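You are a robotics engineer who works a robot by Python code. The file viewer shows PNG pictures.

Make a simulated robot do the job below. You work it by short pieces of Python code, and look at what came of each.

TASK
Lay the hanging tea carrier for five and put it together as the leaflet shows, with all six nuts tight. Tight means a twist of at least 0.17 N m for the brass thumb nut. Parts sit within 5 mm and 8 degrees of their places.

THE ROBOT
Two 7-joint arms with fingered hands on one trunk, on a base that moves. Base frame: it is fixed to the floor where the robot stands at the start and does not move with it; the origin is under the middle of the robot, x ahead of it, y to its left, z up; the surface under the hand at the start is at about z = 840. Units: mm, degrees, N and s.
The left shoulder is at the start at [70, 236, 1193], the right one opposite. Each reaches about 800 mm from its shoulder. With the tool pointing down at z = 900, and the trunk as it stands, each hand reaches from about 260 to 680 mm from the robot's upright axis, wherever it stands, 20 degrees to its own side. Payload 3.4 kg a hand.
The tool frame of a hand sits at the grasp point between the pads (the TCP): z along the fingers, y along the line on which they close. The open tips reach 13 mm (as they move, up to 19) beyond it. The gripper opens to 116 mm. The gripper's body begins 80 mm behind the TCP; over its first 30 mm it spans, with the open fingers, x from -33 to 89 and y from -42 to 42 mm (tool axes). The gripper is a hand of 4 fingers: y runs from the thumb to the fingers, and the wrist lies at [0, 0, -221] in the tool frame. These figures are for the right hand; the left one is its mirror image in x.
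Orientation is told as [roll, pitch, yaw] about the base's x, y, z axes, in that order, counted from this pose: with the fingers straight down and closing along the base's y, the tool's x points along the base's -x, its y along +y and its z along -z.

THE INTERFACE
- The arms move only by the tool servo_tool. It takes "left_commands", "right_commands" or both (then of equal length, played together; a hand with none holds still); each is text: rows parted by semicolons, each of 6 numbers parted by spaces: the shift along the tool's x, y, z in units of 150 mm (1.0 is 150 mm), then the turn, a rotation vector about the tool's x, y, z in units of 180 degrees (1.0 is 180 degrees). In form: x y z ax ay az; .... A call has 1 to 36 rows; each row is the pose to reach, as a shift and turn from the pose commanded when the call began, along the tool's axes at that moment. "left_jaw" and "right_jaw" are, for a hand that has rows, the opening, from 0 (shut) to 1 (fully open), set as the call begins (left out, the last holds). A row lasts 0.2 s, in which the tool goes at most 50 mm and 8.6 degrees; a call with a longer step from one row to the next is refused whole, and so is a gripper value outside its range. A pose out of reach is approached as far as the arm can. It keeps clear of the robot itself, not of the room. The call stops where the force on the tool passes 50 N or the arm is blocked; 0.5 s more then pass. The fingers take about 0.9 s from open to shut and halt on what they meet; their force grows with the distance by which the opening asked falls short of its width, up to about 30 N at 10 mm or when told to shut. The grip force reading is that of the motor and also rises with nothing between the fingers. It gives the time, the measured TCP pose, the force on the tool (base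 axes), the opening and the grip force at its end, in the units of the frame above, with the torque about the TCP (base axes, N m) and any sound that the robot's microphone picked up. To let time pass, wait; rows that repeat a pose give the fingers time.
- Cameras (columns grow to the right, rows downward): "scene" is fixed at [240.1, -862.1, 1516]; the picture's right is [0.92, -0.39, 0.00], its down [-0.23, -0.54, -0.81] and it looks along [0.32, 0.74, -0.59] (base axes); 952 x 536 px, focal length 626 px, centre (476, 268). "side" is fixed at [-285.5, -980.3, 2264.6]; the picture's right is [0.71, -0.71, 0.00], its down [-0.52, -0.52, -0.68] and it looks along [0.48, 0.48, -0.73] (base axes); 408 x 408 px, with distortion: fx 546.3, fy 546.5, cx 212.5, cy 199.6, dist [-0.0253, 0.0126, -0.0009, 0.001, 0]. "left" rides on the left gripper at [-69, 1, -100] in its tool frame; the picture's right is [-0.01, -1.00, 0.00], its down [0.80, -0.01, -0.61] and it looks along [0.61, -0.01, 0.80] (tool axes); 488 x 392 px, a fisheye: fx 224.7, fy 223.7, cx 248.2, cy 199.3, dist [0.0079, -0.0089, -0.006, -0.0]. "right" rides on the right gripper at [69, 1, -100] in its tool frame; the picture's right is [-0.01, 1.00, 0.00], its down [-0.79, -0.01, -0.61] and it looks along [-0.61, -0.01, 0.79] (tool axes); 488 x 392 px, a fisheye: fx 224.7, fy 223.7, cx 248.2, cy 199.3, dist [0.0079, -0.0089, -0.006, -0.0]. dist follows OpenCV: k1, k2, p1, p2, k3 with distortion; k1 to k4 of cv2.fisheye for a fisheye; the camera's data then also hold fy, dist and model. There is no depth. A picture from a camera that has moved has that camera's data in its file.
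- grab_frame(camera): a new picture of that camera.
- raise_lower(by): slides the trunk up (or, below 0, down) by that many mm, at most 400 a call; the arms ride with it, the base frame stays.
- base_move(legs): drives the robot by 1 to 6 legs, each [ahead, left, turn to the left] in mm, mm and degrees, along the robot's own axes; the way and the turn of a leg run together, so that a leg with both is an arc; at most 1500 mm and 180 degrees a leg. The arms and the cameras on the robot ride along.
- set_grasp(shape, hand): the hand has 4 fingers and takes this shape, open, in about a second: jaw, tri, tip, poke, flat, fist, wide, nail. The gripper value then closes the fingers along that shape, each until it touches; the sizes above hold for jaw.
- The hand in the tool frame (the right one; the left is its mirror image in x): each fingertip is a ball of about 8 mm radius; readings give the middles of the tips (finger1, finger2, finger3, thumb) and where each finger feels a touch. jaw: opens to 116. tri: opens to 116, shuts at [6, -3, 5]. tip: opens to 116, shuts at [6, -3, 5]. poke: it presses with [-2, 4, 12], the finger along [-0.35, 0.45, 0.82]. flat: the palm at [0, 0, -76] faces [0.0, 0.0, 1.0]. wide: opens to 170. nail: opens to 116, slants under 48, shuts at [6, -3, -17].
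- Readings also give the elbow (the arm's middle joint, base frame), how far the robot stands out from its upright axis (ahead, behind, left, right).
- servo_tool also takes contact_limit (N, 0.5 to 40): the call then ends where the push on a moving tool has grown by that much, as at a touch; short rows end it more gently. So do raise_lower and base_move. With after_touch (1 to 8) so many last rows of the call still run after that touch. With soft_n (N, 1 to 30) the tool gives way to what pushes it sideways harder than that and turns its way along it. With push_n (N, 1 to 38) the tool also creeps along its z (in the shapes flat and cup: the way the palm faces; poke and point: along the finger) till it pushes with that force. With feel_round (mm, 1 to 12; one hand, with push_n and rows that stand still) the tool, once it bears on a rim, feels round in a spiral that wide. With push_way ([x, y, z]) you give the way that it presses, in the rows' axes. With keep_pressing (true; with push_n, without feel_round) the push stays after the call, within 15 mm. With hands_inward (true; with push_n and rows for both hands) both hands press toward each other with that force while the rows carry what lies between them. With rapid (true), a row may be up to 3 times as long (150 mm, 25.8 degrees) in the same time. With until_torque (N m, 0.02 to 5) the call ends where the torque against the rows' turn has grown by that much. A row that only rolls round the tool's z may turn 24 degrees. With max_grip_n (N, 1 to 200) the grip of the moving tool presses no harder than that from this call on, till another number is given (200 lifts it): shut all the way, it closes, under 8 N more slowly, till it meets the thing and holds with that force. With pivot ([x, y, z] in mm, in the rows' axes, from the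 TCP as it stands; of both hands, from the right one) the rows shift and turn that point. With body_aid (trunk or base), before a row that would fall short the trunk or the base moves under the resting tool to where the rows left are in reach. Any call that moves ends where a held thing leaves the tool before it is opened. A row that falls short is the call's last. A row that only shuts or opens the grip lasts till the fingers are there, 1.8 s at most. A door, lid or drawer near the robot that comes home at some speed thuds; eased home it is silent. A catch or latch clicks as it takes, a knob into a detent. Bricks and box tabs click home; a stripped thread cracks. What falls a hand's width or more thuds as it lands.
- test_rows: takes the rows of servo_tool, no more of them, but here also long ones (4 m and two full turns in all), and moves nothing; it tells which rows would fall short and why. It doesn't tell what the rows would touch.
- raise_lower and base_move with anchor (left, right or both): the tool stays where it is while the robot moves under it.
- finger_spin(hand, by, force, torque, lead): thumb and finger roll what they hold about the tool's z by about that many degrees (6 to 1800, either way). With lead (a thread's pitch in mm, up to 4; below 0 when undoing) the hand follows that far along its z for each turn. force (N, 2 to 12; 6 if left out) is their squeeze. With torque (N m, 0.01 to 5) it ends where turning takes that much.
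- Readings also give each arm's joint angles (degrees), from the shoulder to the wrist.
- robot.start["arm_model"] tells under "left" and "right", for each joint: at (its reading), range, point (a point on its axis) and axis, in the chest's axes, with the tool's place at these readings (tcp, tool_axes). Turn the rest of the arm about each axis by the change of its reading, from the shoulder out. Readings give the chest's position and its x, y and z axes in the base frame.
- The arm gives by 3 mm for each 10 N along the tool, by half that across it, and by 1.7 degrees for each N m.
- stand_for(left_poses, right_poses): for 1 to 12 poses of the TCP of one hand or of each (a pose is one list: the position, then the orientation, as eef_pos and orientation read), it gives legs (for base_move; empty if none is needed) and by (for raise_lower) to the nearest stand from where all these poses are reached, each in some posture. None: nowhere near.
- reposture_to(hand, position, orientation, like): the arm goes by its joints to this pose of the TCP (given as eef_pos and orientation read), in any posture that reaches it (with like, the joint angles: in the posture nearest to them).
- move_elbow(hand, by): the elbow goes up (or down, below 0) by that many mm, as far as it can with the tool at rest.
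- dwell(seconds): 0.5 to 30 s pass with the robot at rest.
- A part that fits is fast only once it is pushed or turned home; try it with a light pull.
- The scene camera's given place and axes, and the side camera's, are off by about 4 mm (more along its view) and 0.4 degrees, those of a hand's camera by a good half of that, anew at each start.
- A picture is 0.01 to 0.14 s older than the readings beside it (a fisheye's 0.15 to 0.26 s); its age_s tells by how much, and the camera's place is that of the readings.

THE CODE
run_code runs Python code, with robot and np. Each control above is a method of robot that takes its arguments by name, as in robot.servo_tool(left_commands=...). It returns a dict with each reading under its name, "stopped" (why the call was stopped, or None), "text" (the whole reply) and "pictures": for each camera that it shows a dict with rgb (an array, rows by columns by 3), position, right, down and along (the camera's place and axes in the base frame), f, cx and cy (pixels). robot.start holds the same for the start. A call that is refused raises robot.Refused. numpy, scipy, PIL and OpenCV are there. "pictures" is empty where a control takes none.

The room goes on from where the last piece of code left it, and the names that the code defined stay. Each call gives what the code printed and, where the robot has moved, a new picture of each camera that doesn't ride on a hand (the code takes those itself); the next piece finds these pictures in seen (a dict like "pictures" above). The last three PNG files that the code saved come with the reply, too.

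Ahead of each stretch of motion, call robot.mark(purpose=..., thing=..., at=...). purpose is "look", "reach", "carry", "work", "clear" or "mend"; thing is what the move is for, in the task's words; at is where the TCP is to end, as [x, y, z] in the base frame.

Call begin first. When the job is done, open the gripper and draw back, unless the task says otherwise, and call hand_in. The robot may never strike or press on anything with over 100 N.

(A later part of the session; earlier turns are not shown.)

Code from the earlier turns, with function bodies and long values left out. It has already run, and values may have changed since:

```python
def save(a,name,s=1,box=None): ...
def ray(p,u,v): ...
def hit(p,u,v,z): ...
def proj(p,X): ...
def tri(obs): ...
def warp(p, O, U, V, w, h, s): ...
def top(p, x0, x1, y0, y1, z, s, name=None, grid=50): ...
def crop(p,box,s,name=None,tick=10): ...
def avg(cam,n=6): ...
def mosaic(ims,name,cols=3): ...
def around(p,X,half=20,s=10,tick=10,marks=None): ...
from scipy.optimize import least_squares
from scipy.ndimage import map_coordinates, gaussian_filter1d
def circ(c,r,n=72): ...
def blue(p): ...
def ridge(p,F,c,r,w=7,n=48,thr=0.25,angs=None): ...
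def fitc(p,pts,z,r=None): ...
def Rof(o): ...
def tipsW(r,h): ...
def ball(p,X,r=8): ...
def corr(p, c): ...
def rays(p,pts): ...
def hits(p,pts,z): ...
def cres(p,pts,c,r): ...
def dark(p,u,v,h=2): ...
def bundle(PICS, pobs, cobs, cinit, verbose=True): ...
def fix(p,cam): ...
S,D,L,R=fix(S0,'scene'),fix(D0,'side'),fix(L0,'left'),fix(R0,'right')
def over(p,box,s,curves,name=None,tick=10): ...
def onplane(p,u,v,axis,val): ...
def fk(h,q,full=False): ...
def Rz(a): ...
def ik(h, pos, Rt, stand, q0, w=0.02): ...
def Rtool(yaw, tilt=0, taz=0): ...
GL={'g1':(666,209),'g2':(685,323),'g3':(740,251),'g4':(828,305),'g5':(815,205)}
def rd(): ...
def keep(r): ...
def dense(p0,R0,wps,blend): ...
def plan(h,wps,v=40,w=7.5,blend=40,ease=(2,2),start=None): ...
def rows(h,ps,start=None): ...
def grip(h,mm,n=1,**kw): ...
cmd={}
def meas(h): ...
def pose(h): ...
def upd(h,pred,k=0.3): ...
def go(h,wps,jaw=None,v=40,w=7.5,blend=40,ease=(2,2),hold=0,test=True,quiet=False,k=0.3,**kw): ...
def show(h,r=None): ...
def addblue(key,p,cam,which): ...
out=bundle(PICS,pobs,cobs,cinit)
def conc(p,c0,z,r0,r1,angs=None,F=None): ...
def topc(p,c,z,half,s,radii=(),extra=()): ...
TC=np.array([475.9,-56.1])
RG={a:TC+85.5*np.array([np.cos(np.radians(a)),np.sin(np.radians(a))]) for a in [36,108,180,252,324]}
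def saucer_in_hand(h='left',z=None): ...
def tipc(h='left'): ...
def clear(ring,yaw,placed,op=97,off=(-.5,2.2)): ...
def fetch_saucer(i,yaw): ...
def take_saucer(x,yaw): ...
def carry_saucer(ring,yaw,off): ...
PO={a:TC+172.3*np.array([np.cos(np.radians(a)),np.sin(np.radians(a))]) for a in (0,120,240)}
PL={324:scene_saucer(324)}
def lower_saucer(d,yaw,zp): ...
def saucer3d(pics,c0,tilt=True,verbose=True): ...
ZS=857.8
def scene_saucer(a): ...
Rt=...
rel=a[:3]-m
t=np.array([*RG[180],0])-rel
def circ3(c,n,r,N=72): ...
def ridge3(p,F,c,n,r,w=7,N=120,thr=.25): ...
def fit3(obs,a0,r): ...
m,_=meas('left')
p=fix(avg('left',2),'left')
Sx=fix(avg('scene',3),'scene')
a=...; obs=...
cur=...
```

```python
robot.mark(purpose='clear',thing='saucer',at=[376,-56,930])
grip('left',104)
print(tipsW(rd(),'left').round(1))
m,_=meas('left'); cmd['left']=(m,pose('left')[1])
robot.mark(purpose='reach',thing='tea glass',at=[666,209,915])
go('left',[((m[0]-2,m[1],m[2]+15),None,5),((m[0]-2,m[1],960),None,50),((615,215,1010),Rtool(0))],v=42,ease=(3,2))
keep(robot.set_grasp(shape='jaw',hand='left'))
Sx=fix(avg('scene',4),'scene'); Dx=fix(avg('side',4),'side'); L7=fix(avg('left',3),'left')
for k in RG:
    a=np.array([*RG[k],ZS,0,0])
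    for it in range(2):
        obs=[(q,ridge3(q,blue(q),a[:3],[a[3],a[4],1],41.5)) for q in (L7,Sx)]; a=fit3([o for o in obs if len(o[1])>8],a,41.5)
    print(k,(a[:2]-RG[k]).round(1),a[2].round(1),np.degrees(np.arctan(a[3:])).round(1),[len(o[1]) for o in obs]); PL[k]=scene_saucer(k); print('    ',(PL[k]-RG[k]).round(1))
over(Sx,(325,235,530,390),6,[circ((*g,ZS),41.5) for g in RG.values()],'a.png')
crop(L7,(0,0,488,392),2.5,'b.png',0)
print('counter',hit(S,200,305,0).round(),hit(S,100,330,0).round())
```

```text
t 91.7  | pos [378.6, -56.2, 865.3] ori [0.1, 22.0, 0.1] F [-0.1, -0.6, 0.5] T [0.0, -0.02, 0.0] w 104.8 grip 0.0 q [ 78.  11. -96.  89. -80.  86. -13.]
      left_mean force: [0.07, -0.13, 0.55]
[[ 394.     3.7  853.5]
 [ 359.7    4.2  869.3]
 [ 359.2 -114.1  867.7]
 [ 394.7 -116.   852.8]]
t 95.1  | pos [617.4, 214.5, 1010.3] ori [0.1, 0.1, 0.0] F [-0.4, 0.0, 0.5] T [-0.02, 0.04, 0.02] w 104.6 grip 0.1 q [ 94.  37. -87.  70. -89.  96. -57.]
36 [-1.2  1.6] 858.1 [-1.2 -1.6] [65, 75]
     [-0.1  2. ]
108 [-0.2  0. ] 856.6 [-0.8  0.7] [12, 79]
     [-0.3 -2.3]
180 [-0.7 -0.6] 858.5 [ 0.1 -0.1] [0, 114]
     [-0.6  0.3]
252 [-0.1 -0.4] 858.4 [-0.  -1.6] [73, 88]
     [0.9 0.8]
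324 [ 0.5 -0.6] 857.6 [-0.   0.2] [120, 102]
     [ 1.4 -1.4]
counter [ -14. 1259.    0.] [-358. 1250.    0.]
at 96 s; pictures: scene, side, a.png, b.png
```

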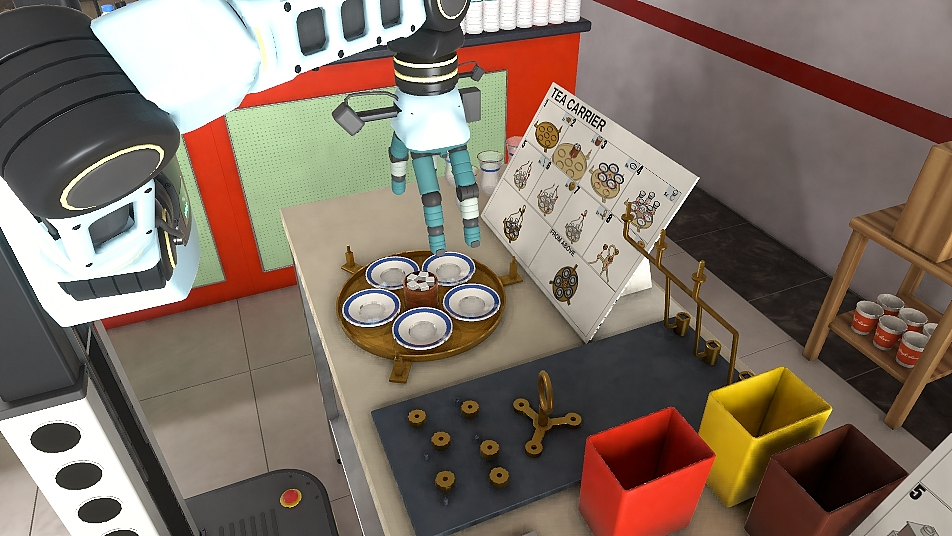

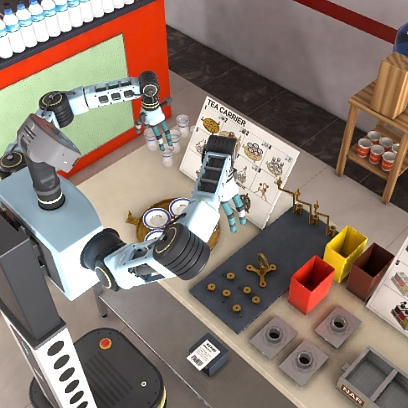

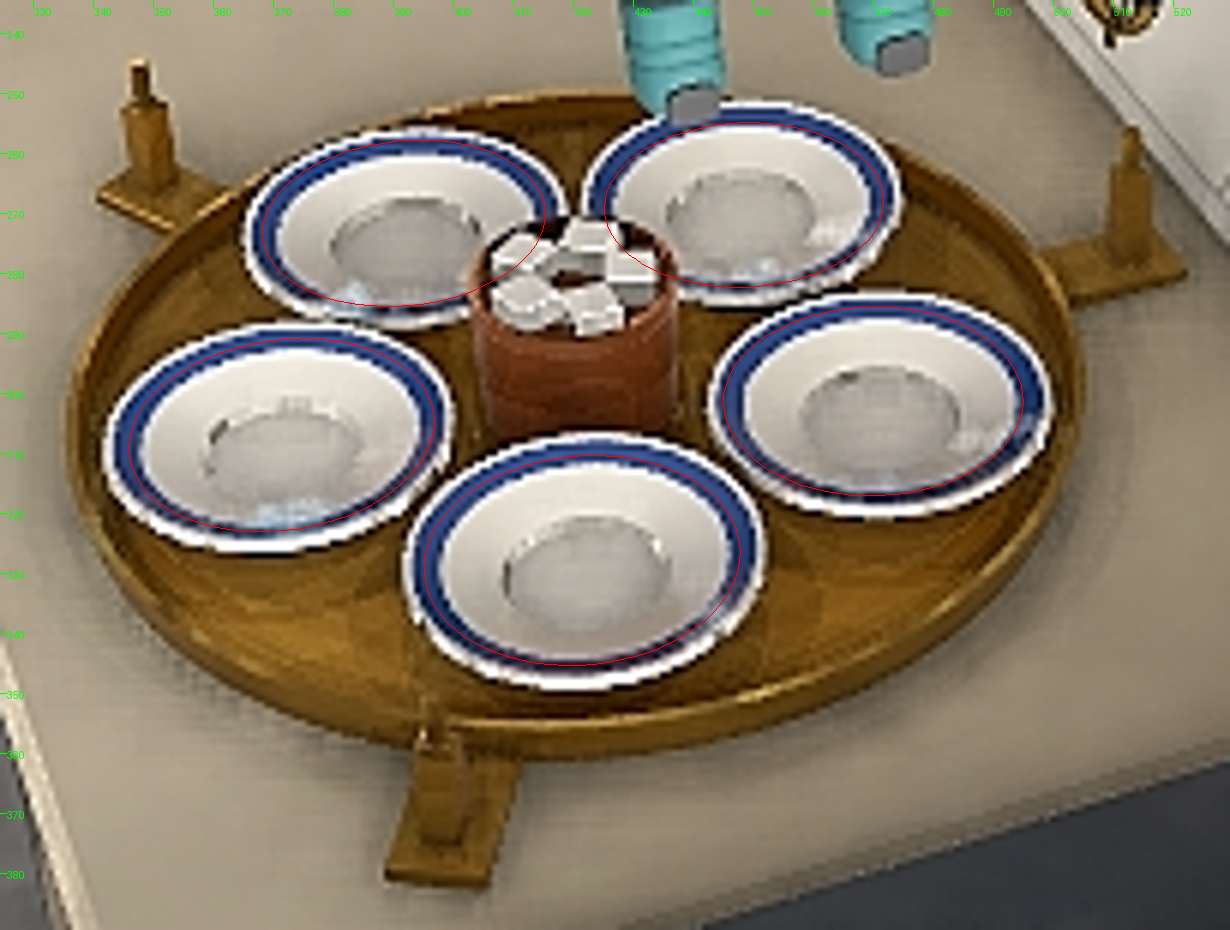

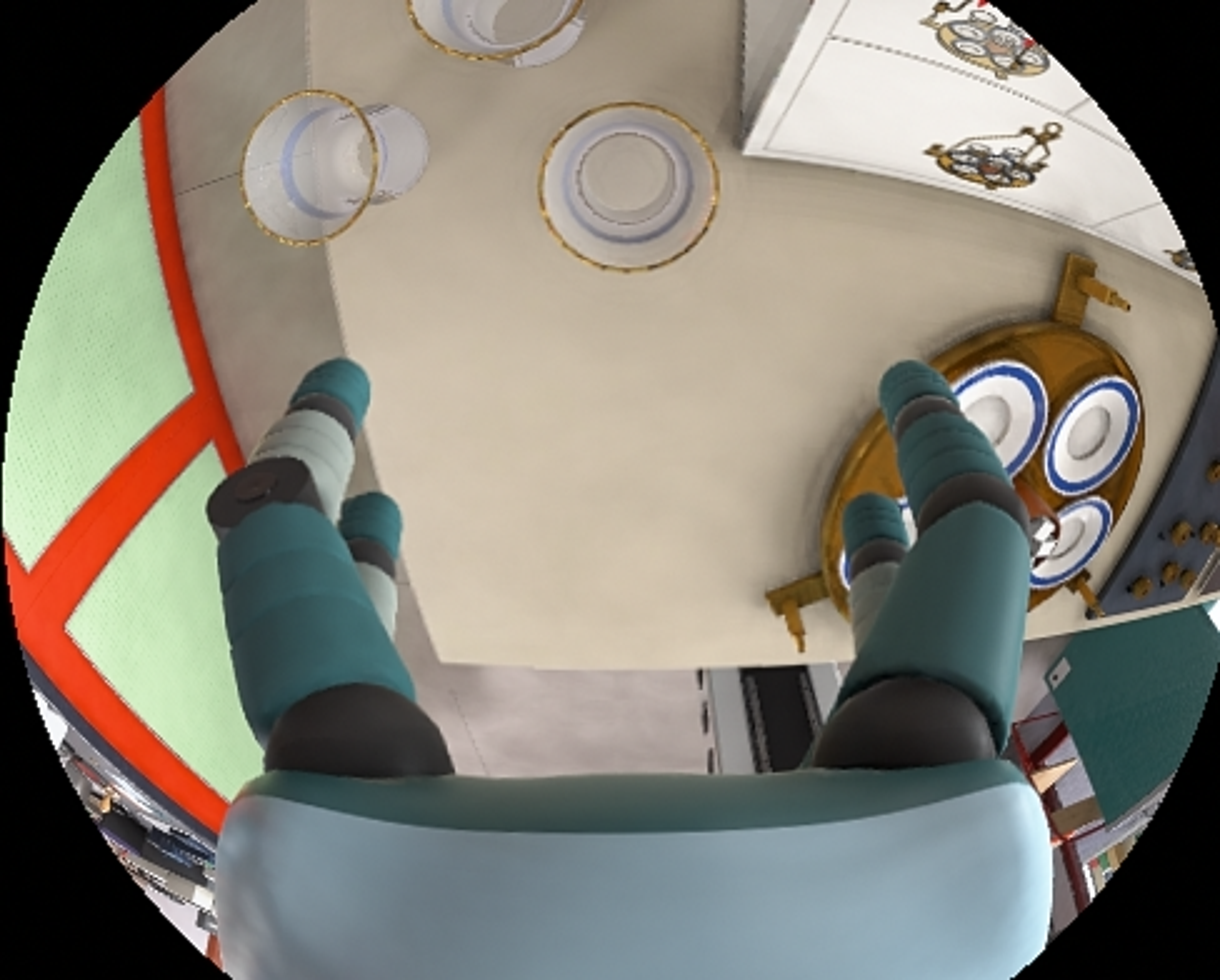

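```python
robot.mark(purpose='look',thing='brass thumb nut',at=rd()['right_eef_pos'])
r=keep(robot.set_grasp(shape='tip',hand='right')); print(r['text'].split('\n')[:1])
grip('right',22); print(rd()['right_fingertips'])
Rq=fix(avg('right',3),'right'); Sx=fix(avg('scene',3),'scene')
tr=tipsW(rd(),'right')
crop(Rq,(0,0,488,392),2.5,'a.png',20)
over(Sx,(320,40,500,270),5,[ball(Sx,t) for t in tr],'b.png',20)
```

```text
['time: 96.9']
t 99.7  | pos [422.7, -305.5, 1174.9] ori [0.0, 0.1, -0.2] F [-0.4, 0.2, -0.7] T [-0.02, -0.01, -0.03] w 22.2 grip 0.1 q [ -5. 133.  27. 110. -43.  90. 122.]
      right_mean force: [0.06, -0.1, 0.08]
[[18.7, 18.9, 4.8], [-18.9, 18.7, 4.2], [-18.7, -19.4, 3.5], [18.8, -19.4, 4.8]]
at 100 s; pictures: scene, side, a.png, b.png
```

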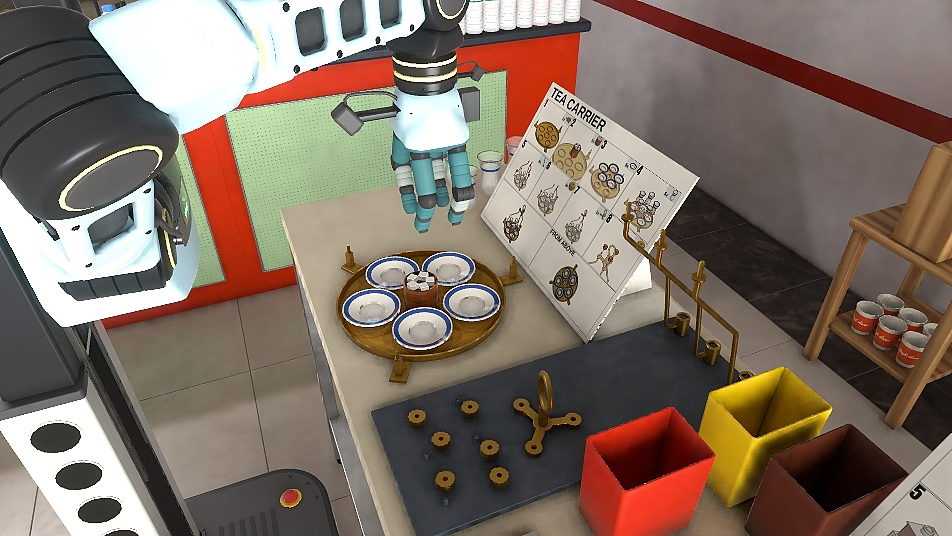

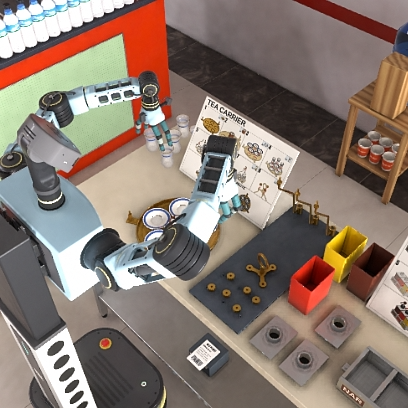

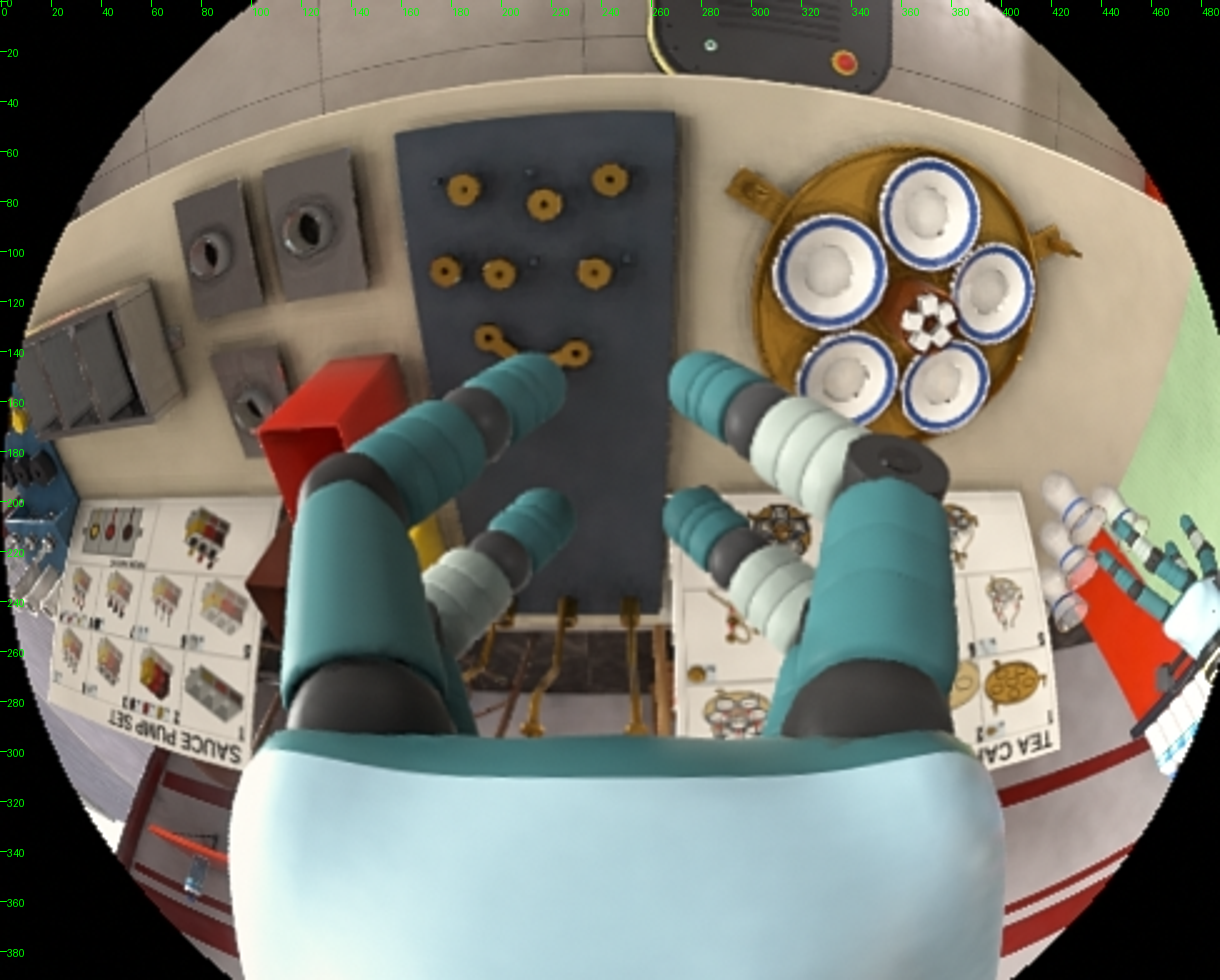

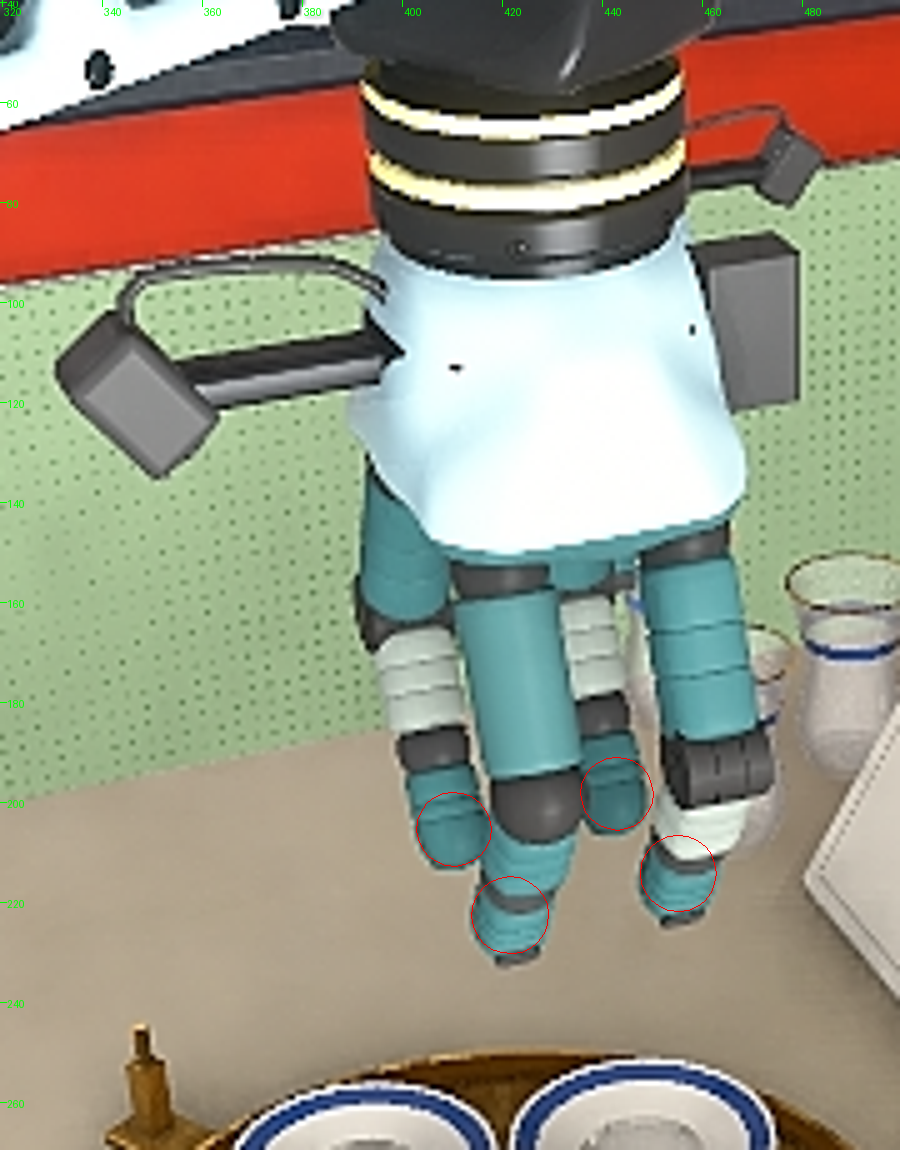

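```python
m,Rm=meas('right')
def totool(p,u,v,axis,val,m,Rm):
    o,d=ray(p,u,v); o=Rm.T@(o-m); d=Rm.T@d; return (o+d*(val-o[axis])/d[axis]).round(1)
for nm,(u,v) in {'tip':(530,392),'dip':(482,422),'pip':(345,490),'mcp':(372,715),'tipR':(708,392),'dipR':(758,422),'pipR':(895,480),'mcpR':(865,715)}.items():
    print(nm,totool(Rq,u/2.5-.5,v/2.5-.5,0,19,m,Rm))
for nm,(u,v) in {'box top far':(798,250),'box bot far':(798,403),'box bot near':(735,410),'cam bot':(158,478),'cam left':(57,370),'cam right':(218,418),'cam top':(125,315),'brk':(400,352),'cable':(250,262)}.items():
    print(nm,totool(Sx,320+u/5-.5,40+v/5-.5,1,-10,m,Rm))
for nm,(u,v) in {'wristL':(365,150),'wristR':(686,130)}.items(): print(nm,totool(Sx,320+u/5-.5,40+v/5-.5,1,0,m,Rm))
for nm,(u,v) in {'body c1':(440,548),'body c2':(742,500)}.items(): print(nm,totool(Sx,320+u/5-.5,40+v/5-.5,1,-40,m,Rm))
NU={k:out[2][k] for k in ('n1','n2','n3','n4','n5','n6')}
mosaic([topc(S if i<3 else Rq,NU[k],862.6,20,10,(12,13,14)) for i,k in enumerate(['n1','n3','n5','n1','n3','n5'])],'a.png',3)
```

```text
tip [ 19.  -16.4   3.9]
dip [ 19.  -24.4  -8.9]
pip [ 19.  -45.5 -31.2]
mcp [ 19.  -25.4 -74.6]
tipR [19.  21.8  3.1]
dipR [19.  30.1 -9.8]
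pipR [ 19.   51.8 -29.6]
mcpR [ 19.   30.3 -75. ]
box top far [ -50.2  -10.  -123.7]
box bot far [-50.1 -10.  -92.6]
box bot near [-36.7 -10.  -93.4]
cam bot [ 78.2 -10.  -99. ]
cam left [  93.7  -10.  -122.4]
cam right [  65.8  -10.  -108.7]
cam top [  80.3  -10.  -130.5]
brk [  30.4  -10.  -115.8]
cable [  56.8  -10.  -136.8]
wristL [  31.2    0.  -150.7]
wristR [ -31.4    0.  -146.3]
body c1 [ 33.9 -40.  -89.8]
body c2 [-25.9 -40.  -88.7]
at 100 s; pictures: a.png
```

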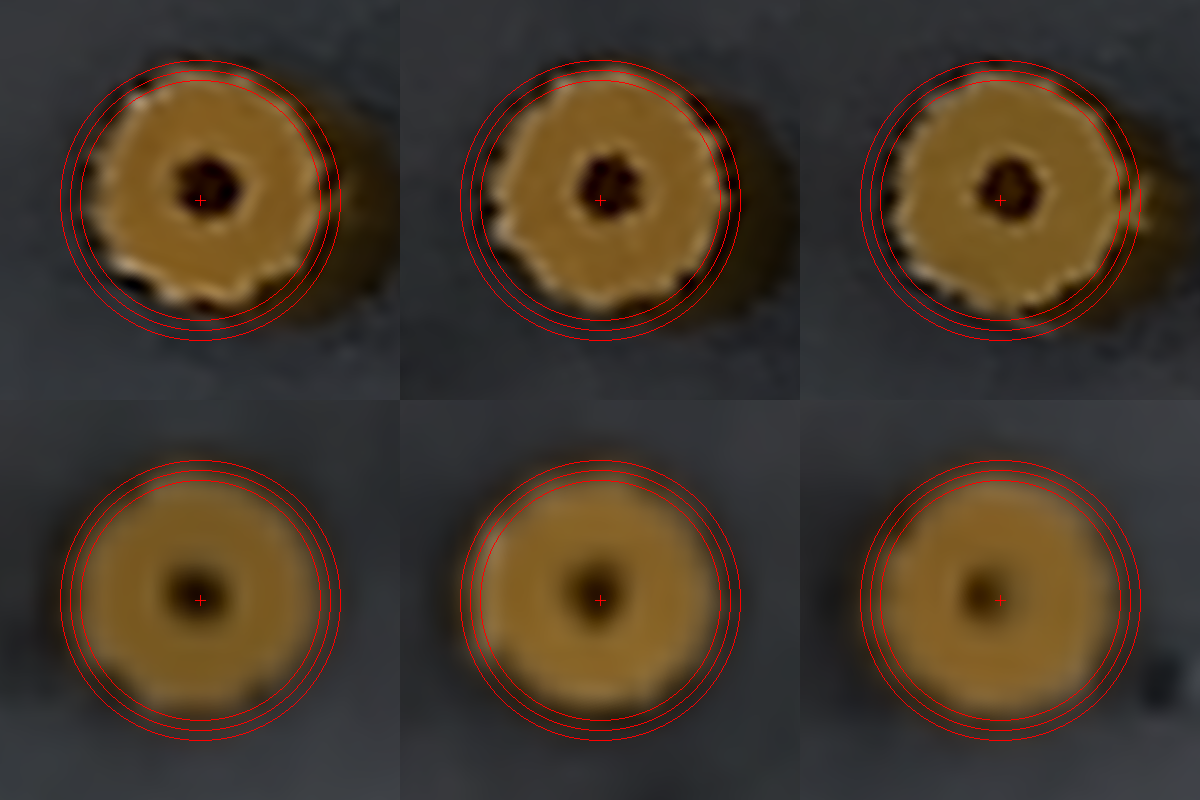

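```python
robot.mark(purpose='reach',thing='tea glass',at=[666,209,915])
r=keep(robot.base_move(legs=[[-35,0,0],[-316,316,-90]],anchor='left'))
print(r['robot x, y, heading'],r['chest position'],r['stands out']); show('left'); show('right'); cmd.clear()
```

```text
[-0.5, 378.8, -90.1] [1.7, 377.7, 1183.9] [430.0, 263.0, 708.0, 502.0]
t 113.7  | pos [612.5, 214.5, 1011.1] ori [-0.3, 0.0, 0.0] F [-0.5, -1.1, 0.5] T [-0.01, -0.01, -0.01] w 115.6 grip 0.1 q [100. 132. -84. 107. -93. 104. -26.]
      cut short: leg 2
t 113.7  | pos [-278.2, -3.5, 1175.6] ori [0.0, 0.0, -90.1] F [0.2, -0.1, -0.4] T [0.0, -0.02, -0.02] w 22.2 grip 0.1 q [ -5. 133.  27. 110. -43.  90. 123.]
      cut short: leg 2
at 114 s; pictures: scene, side
```

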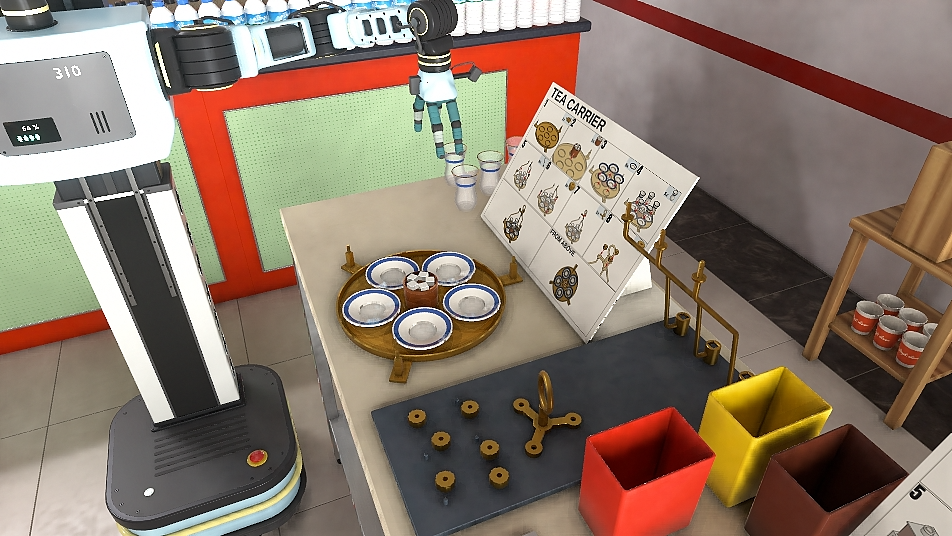

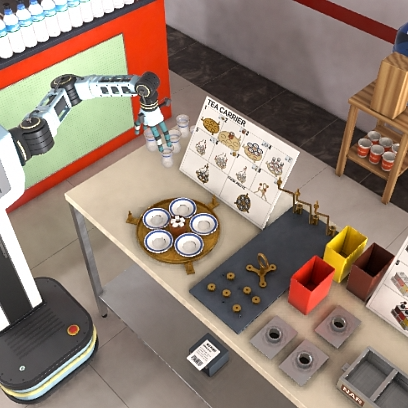

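```python
r=keep(robot.base_move(legs=[[0,36,0]])); print(r['robot x, y, heading'],r['stopped']); cmd.clear()
L8=avg('left',3)
go('left',[((666,209.5,975),Rtool(0),15),((666,209.5,950),None)],jaw=66,v=30)
L9=avg('left',3); S1=avg('scene',6); D1=avg('side',6)
def gold(p):
    a=p['rgb'].astype(float); return (a[...,0]-a[...,2])/(a.sum(-1)/3+40)-0.15
def rim(p,c,z,r=27.5,w=6,thr=.12):
    F=gold(p); pts=ridge(p,F,np.array([*c[:2],z]),r,w,n=120,thr=thr); return pts
for nm,p in (('L7',L7),('L8',fix(L8,'left')),('L9',fix(L9,'left'))):
    for g,c in GL.items():
        pts=rim(p,c,924)
        if len(pts)>20: x,e,n=fitc(p,pts,924); print(nm,g,x.round(1),round(e,2),n)
cur=[circ((*g,924),27.5) for g in GL.values()]+[circ((*g,ZS),41.5) for g in PL.values()]+[np.array([[*g,843],[*g,888]]) for g in PO.values()]
over(fix(L9,'left'),(0,0,488,392),2.5,cur,'a.png',0)
over(fix(D1,'side'),(140,100,215,175),12,cur[:5],'b.png')
```

```text
[36.5, 376.5, -90.0] None
t 117.8  | pos [664.0, 209.7, 949.9] ori [-0.1, 0.1, -0.1] F [0.2, 0.2, -0.2] T [-0.01, -0.01, 0.01] w 65.7 grip 0.1 q [ 95. 131. -94. 103. -93.  91. -28.]
L7 g1 [665.5 213.6  27.9] 0.07 118
L7 g2 [684.1 323.8  28. ] 0.12 120
L7 g3 [739.1 254.3  27.7] 0.13 43
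L8 g1 [662.5 213.   27.9] 0.08 99
L8 g2 [680.9 323.4  28.1] 0.14 104
L8 g3 [736.4 253.7  28. ] 0.08 78
L9 g1 [666.4 212.5  27.6] 0.09 120
L9 g2 [684.7 321.6  27.7] 0.46 91
L9 g3 [739.6 252.8  27.6] 0.08 94
at 118 s; pictures: scene, side, a.png, b.png
```

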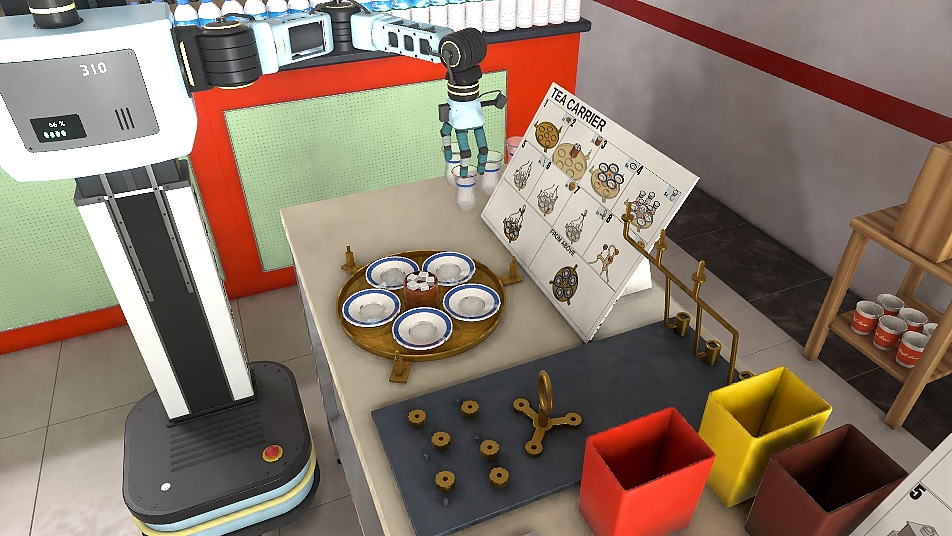

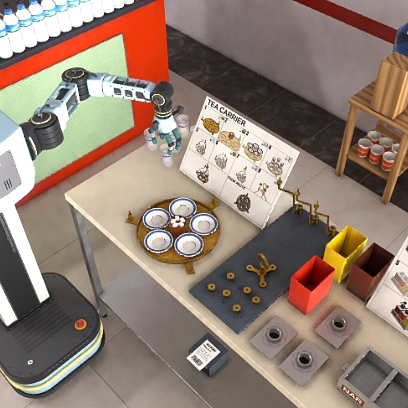

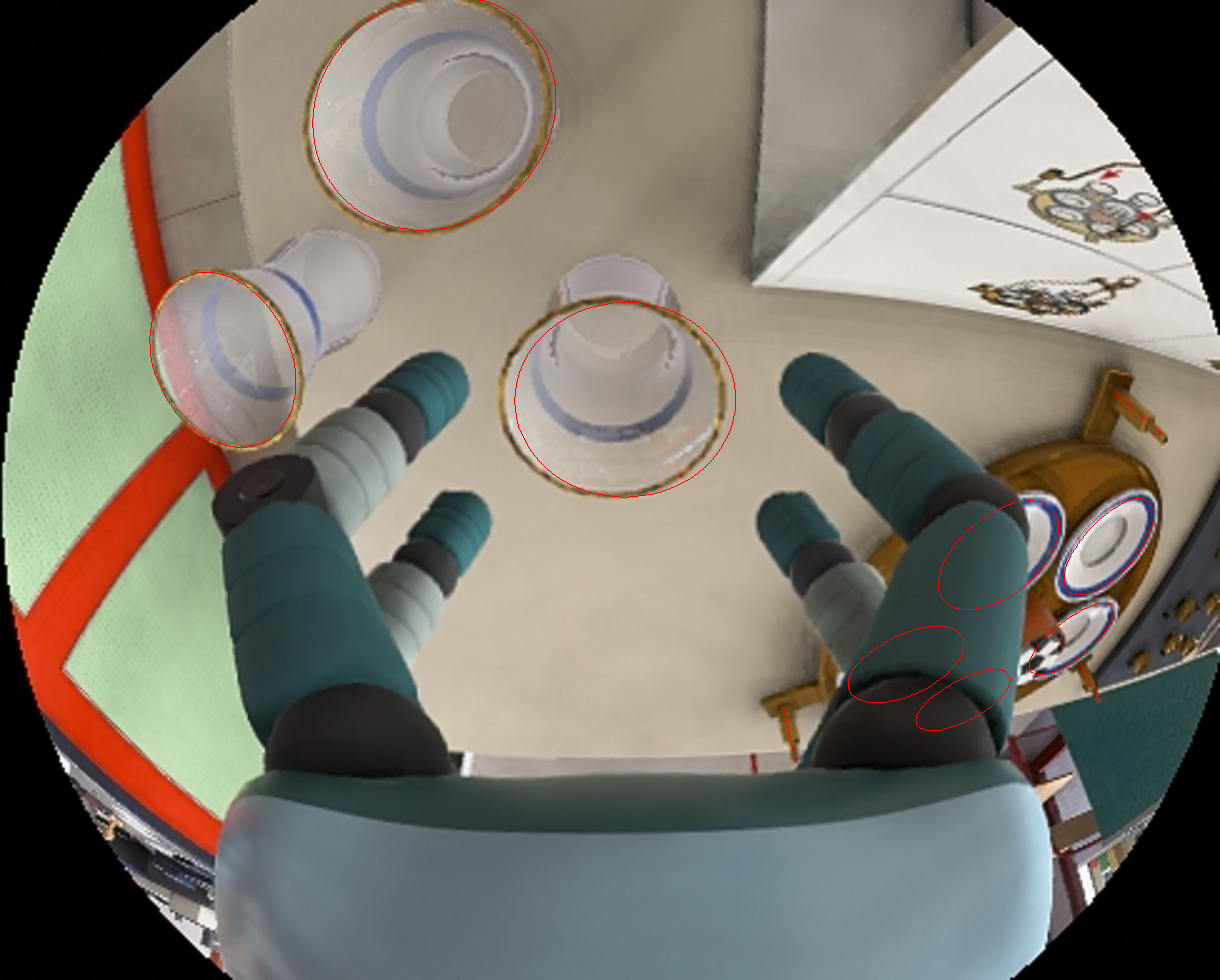

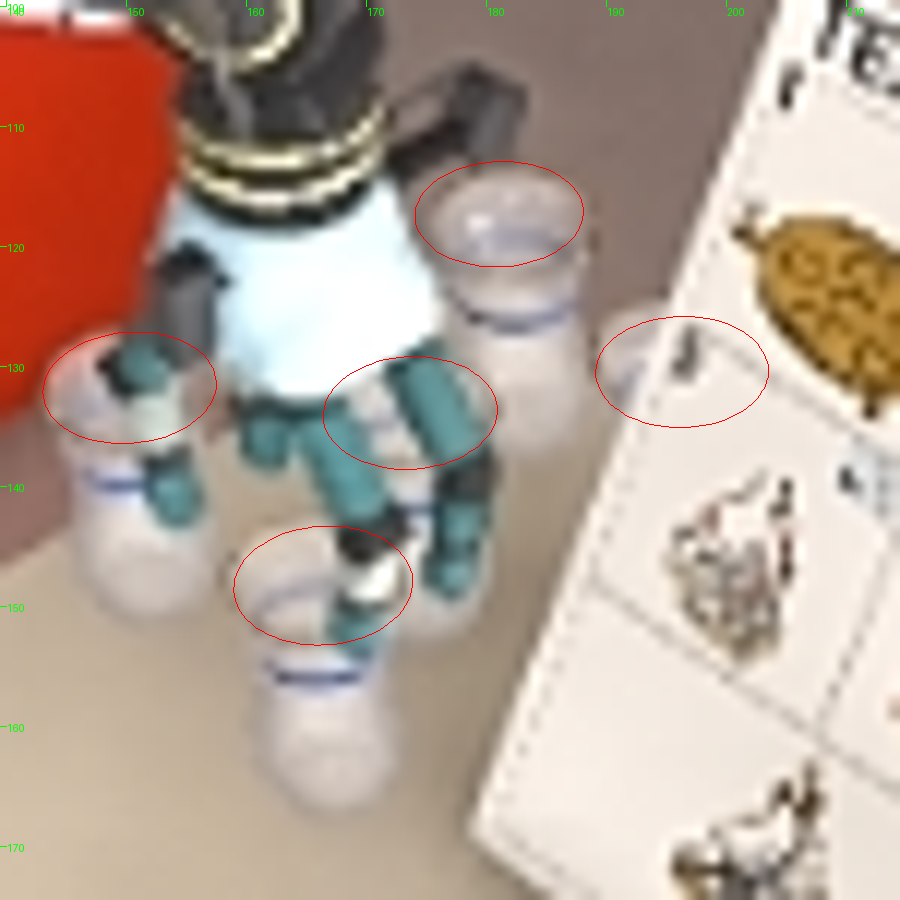

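```python
def rebase(h): cmd[h]=(meas(h)[0],pose(h)[1])
def glass_in_hand():
    p=fix(avg('left',2),'left'); m,Rm=meas('left'); c=m+Rm@[0,0,-7]
    pts=rim(p,c,c[2],27.7,5)
    s=least_squares(lambda a:cres(p,pts,a,27.7),c,loss='soft_l1',f_scale=.5)
    print('rim in tool',(Rm.T@(s.x-m)).round(1),'world',s.x.round(1),len(pts),np.std(s.fun).round(2),'tips',tipc().round(1))
    return p,s.x
def take_glass(x,Rm):
    rebase('left'); t=np.array([*x,912])-Rm@[0,0,5]
    go('left',[(t+[0,0,22],Rm,6),(t,None)],jaw=60,v=16,ease=(1,1))
    grip('left',0,max_grip_n=8); rebase('left')
    return glass_in_hand()
def carry_glass(ring,Rm,via=None,zc=1030):
    m,R0_=pose('left'); tc=tipc(); t=np.array([*PL[ring],932])-Rm@tc
    robot.mark(purpose='carry',thing='tea glass',at=[round(t[0]),round(t[1]),925])
    go('left',[((m[0],m[1],zc),None,40)]+(via or [])+[((t[0],t[1],zc),Rm,40),(t+[0,0,8],None)],v=40,ease=(3,3))
    p,c=glass_in_hand()
    pts=ridge(p,blue(p),np.array([*PL[ring],ZS]),41.5,7,n=120); x=fitc(p,pts,ZS,41.5)[0]; print('saucer',x.round(1),len(pts),'model',PL[ring].round(1))
    m,R1_=meas('left'); ctr=m+R1_@tipc(); print('tips centre',ctr.round(1))
    over(p,(0,0,488,320),2.5,[circ(c,27.7),circ((*x,ZS),41.5),circ((*c[:2],c[2]-85),16)],'a.png',0)
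    return p,x,c,ctr
p,c=take_glass((666.2,212.5),Rtool(0)); zp=meas('left')[0][2]
PL={36:RG[36]+[-.6,1.6],108:RG[108]+[-.2,-.8],180:RG[180]+[-.6,-.2],252:RG[252]+[.4,.2],324:RG[324]+[.9,-1]}
p,x,c,ctr=carry_glass(324,Rtool(-20),zc=1000)
```

```text
t 119.1  | pos [666.0, 212.5, 918.0] ori [-0.1, 0.1, -0.1] F [-0.1, -0.1, 0.0] T [-0.05, -0.01, -0.02] w 59.3 grip 0.1 q [  97.  132. -100.  102.  -95.   86.  -29.]
t 120.8  | pos [666.3, 212.4, 917.9] ori [-0.1, 0.1, -0.1] F [-0.4, 0.9, -0.8] T [0.02, 0.04, 0.02] w 33.5 grip 5.4 q [  97.  132. -100.  102.  -95.   86.  -29.]
      left_mean force: [-0.19, -0.03, 0.02] / left_touch: [[-16.3, 19.9, 3.1], [16.1, 19.5, 3.4], [16.2, -18.8, 3.3], [-16.5, -18.8, 2.7]]
rim in tool [ 0.5  1.5 -5.4] world [665.8 213.9 923.3] 111 0.24 tips [-0.2  0.6  4.3]
t 124.5  | pos [544.8, -109.3, 944.1] ori [0.3, 0.0, -19.9] F [0.1, 0.1, -1.0] T [0.0, -0.02, 0.02] w 32.7 grip 8.6 q [ 83.  72. -85.  74. -92.  88. -18.]
      left_touch: [[-17.0, 20.3, 2.8], [16.2, 18.9, 2.4], [16.2, -16.7, 2.4], [-16.6, -19.3, 3.0]]
rim in tool [-2.   1.5 -7. ] world [ 547.2 -108.6  951.1] 92 0.49 tips [-0.1  0.4  4. ]
saucer [ 547.  -107.4] 66 model [ 546.  -107.4]
tips centre [ 545.  -109.   940.1]
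at 124 s; pictures: scene, side, a.png
```

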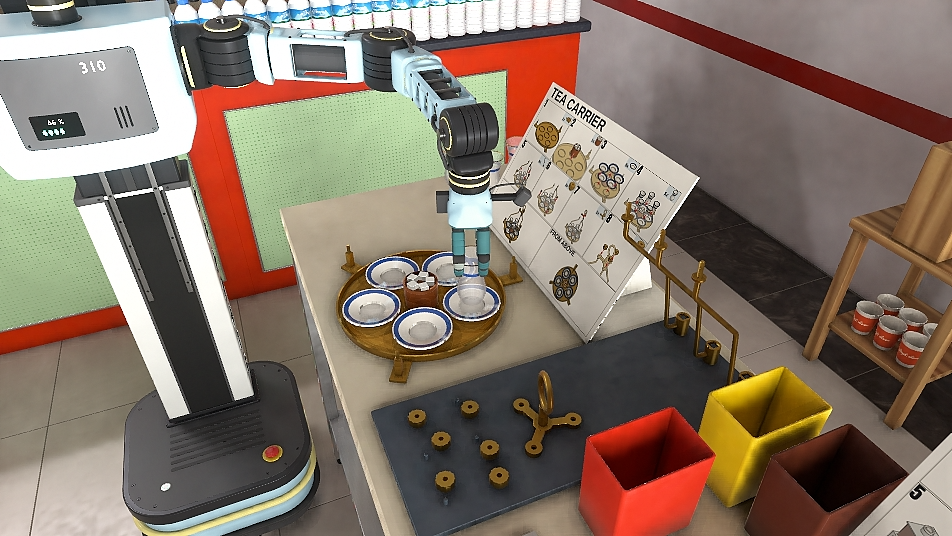

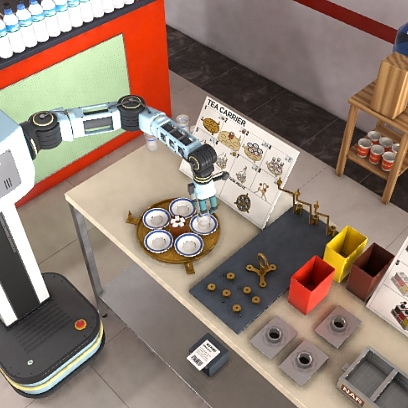

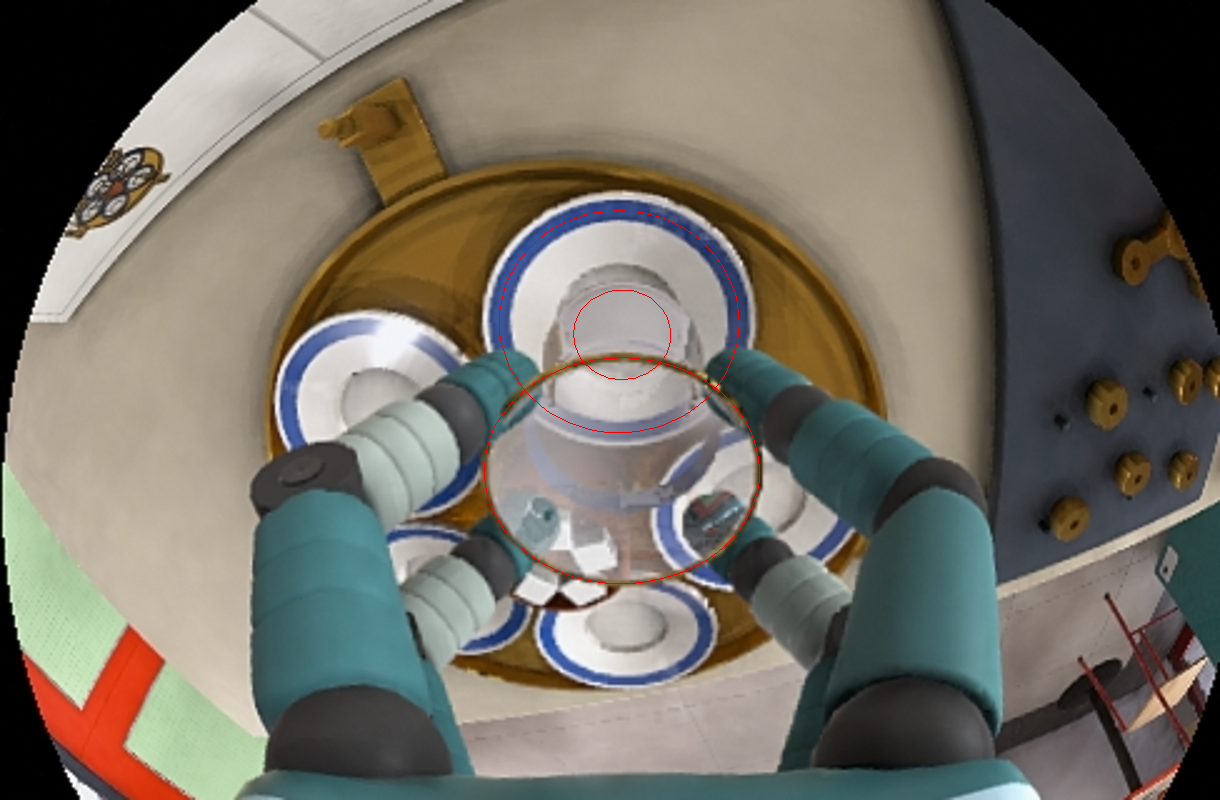

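```python
def lower_glass(d,zp):
    rebase('left'); m,Rm=pose('left')
    go('left',[((m[0]+d[0],m[1]+d[1],m[2]-7),None,2),((m[0]+d[0],m[1]+d[1],zp+3),None)],v=4,ease=(0,0),contact_limit=2)
    return meas('left')[0][2]-zp
dz=lower_glass((0.7,1.3),zp); print(dz)
p,c=glass_in_hand()
Sx=fix(avg('scene',3),'scene'); over(Sx,(435,245,510,325),10,[circ((*PL[324],ZS),41.5),circ((*PL[324],931),27.7),circ((*PL[324],846),19)],'b.png')
```

```text
t 126.3 STOP:stopped in row 6 (left hand): the force on the tool changed by as much as was asked; the commanded pose now lies on the row's line, as far along as the tool got | pos [546.7, -106.7, 927.2] ori [0.3, 0.0, -19.9] F [1.2, 0.5, -0.3] T [0.03, 0.0, 0.02] w 32.6 grip 7.5 q [ 81.  72. -85.  73. -92.  86. -19.]
      left_touch: [[-17.6, 20.2, 2.7], [16.5, 18.3, 3.5], [16.3, -18.0, 1.2], [-17.4, -19.0, 2.9]]
9.300000000000068
rim in tool [-0.9  0.2 -7.7] world [ 547.6 -106.8  934.9] 86 0.59 tips [-0.1  0.4  4. ]
at 126 s; pictures: scene, side, b.png
```

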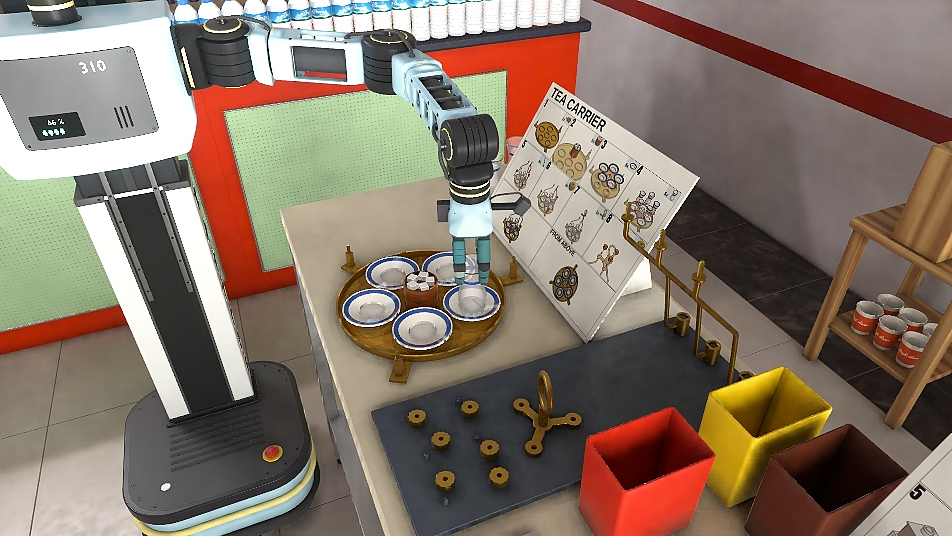

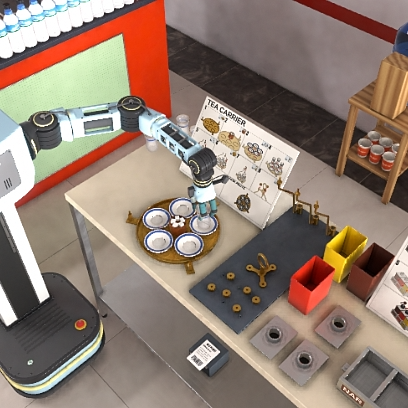

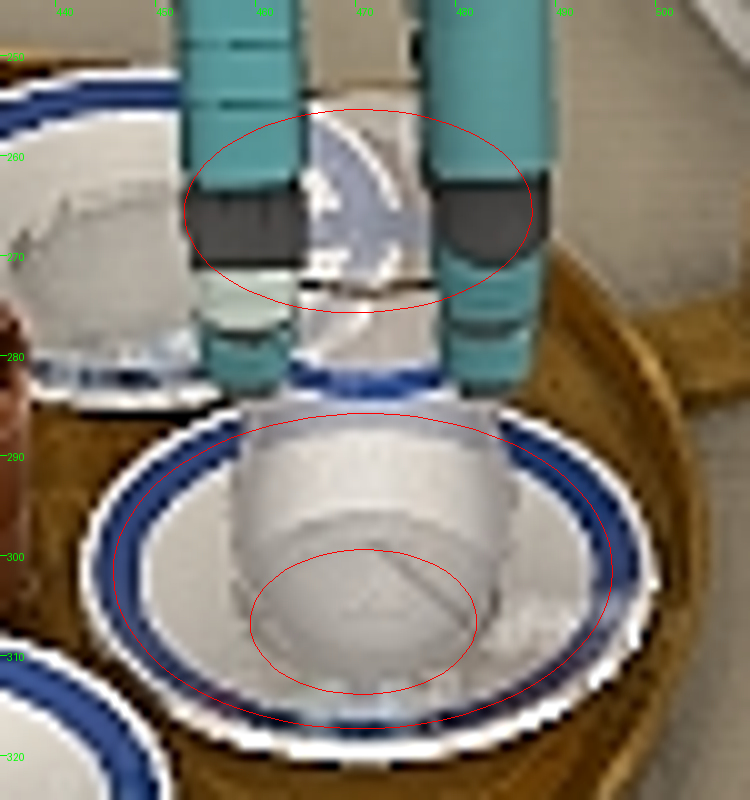

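```python
GL={'g2':(684.3,323),'g3':(739.3,253.5),'g4':(826,301),'g5':(818,207)}
def fetch_glass(g,Rm,via=None,zc=985,zs=952):
    c=GL[g]; t=np.array([*c,zs-5])-Rm@[0,0,5]
    robot.mark(purpose='clear',thing='tea glass',at=[*np.round(meas('left')[0][:2]).tolist(),zc])
    grip('left',58); rebase('left')
    robot.mark(purpose='reach',thing='tea glass',at=[round(c[0]),round(c[1]),917])
    m,_=pose('left')
    go('left',[((m[0],m[1],zc),None,30)]+(via or [])+[((t[0],t[1],zc),Rm,25),(t,None)],v=42,ease=(2,2))
    p=fix(avg('left',2),'left'); res={}
    for k,cc in GL.items():
        x=np.array(cc,float)
        for w in (12,6):
            pts=rim(p,x,924,27.7,w)
            if len(pts)<20: break
            x,e,n=fitc(p,pts,924,27.7)
        else: print(k,x.round(1),round(e,2),n); res[k]=x
    over(p,(0,0,488,392),2.5,[circ((*x,924),27.7) for x in res.values()],'a.png',0)
    return p,res
def check_glasses(rings):
    Sx=fix(avg('scene',4),'scene')
    over(Sx,(330,205,515,365),7,[circ((*RG[a],934),27.7) for a in rings]+[circ((*RG[a],847),19) for a in rings],'b.png')
p,res=fetch_glass('g2',Rtool(0)); check_glasses([324])
```

```text
t 127.5  | pos [546.7, -106.6, 927.1] ori [0.3, 0.0, -19.9] F [0.0, -0.5, -0.3] T [0.0, 0.02, -0.02] w 57.9 grip 0.0 q [ 81.  72. -85.  73. -92.  86. -19.]
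      left_mean force: [-0.06, 0.01, -0.06]
t 130.9  | pos [682.0, 323.1, 949.1] ori [-0.3, 0.1, -0.3] F [0.0, -1.1, 0.0] T [0.02, -0.02, 0.0] w 57.9 grip 0.1 q [ 89. 146. -93. 101. -90.  86. -45.]
g2 [686.4 322.5] 0.19 120
g3 [740.2 255.2] 0.09 120
at 131 s; pictures: scene, side, a.png, b.png
```

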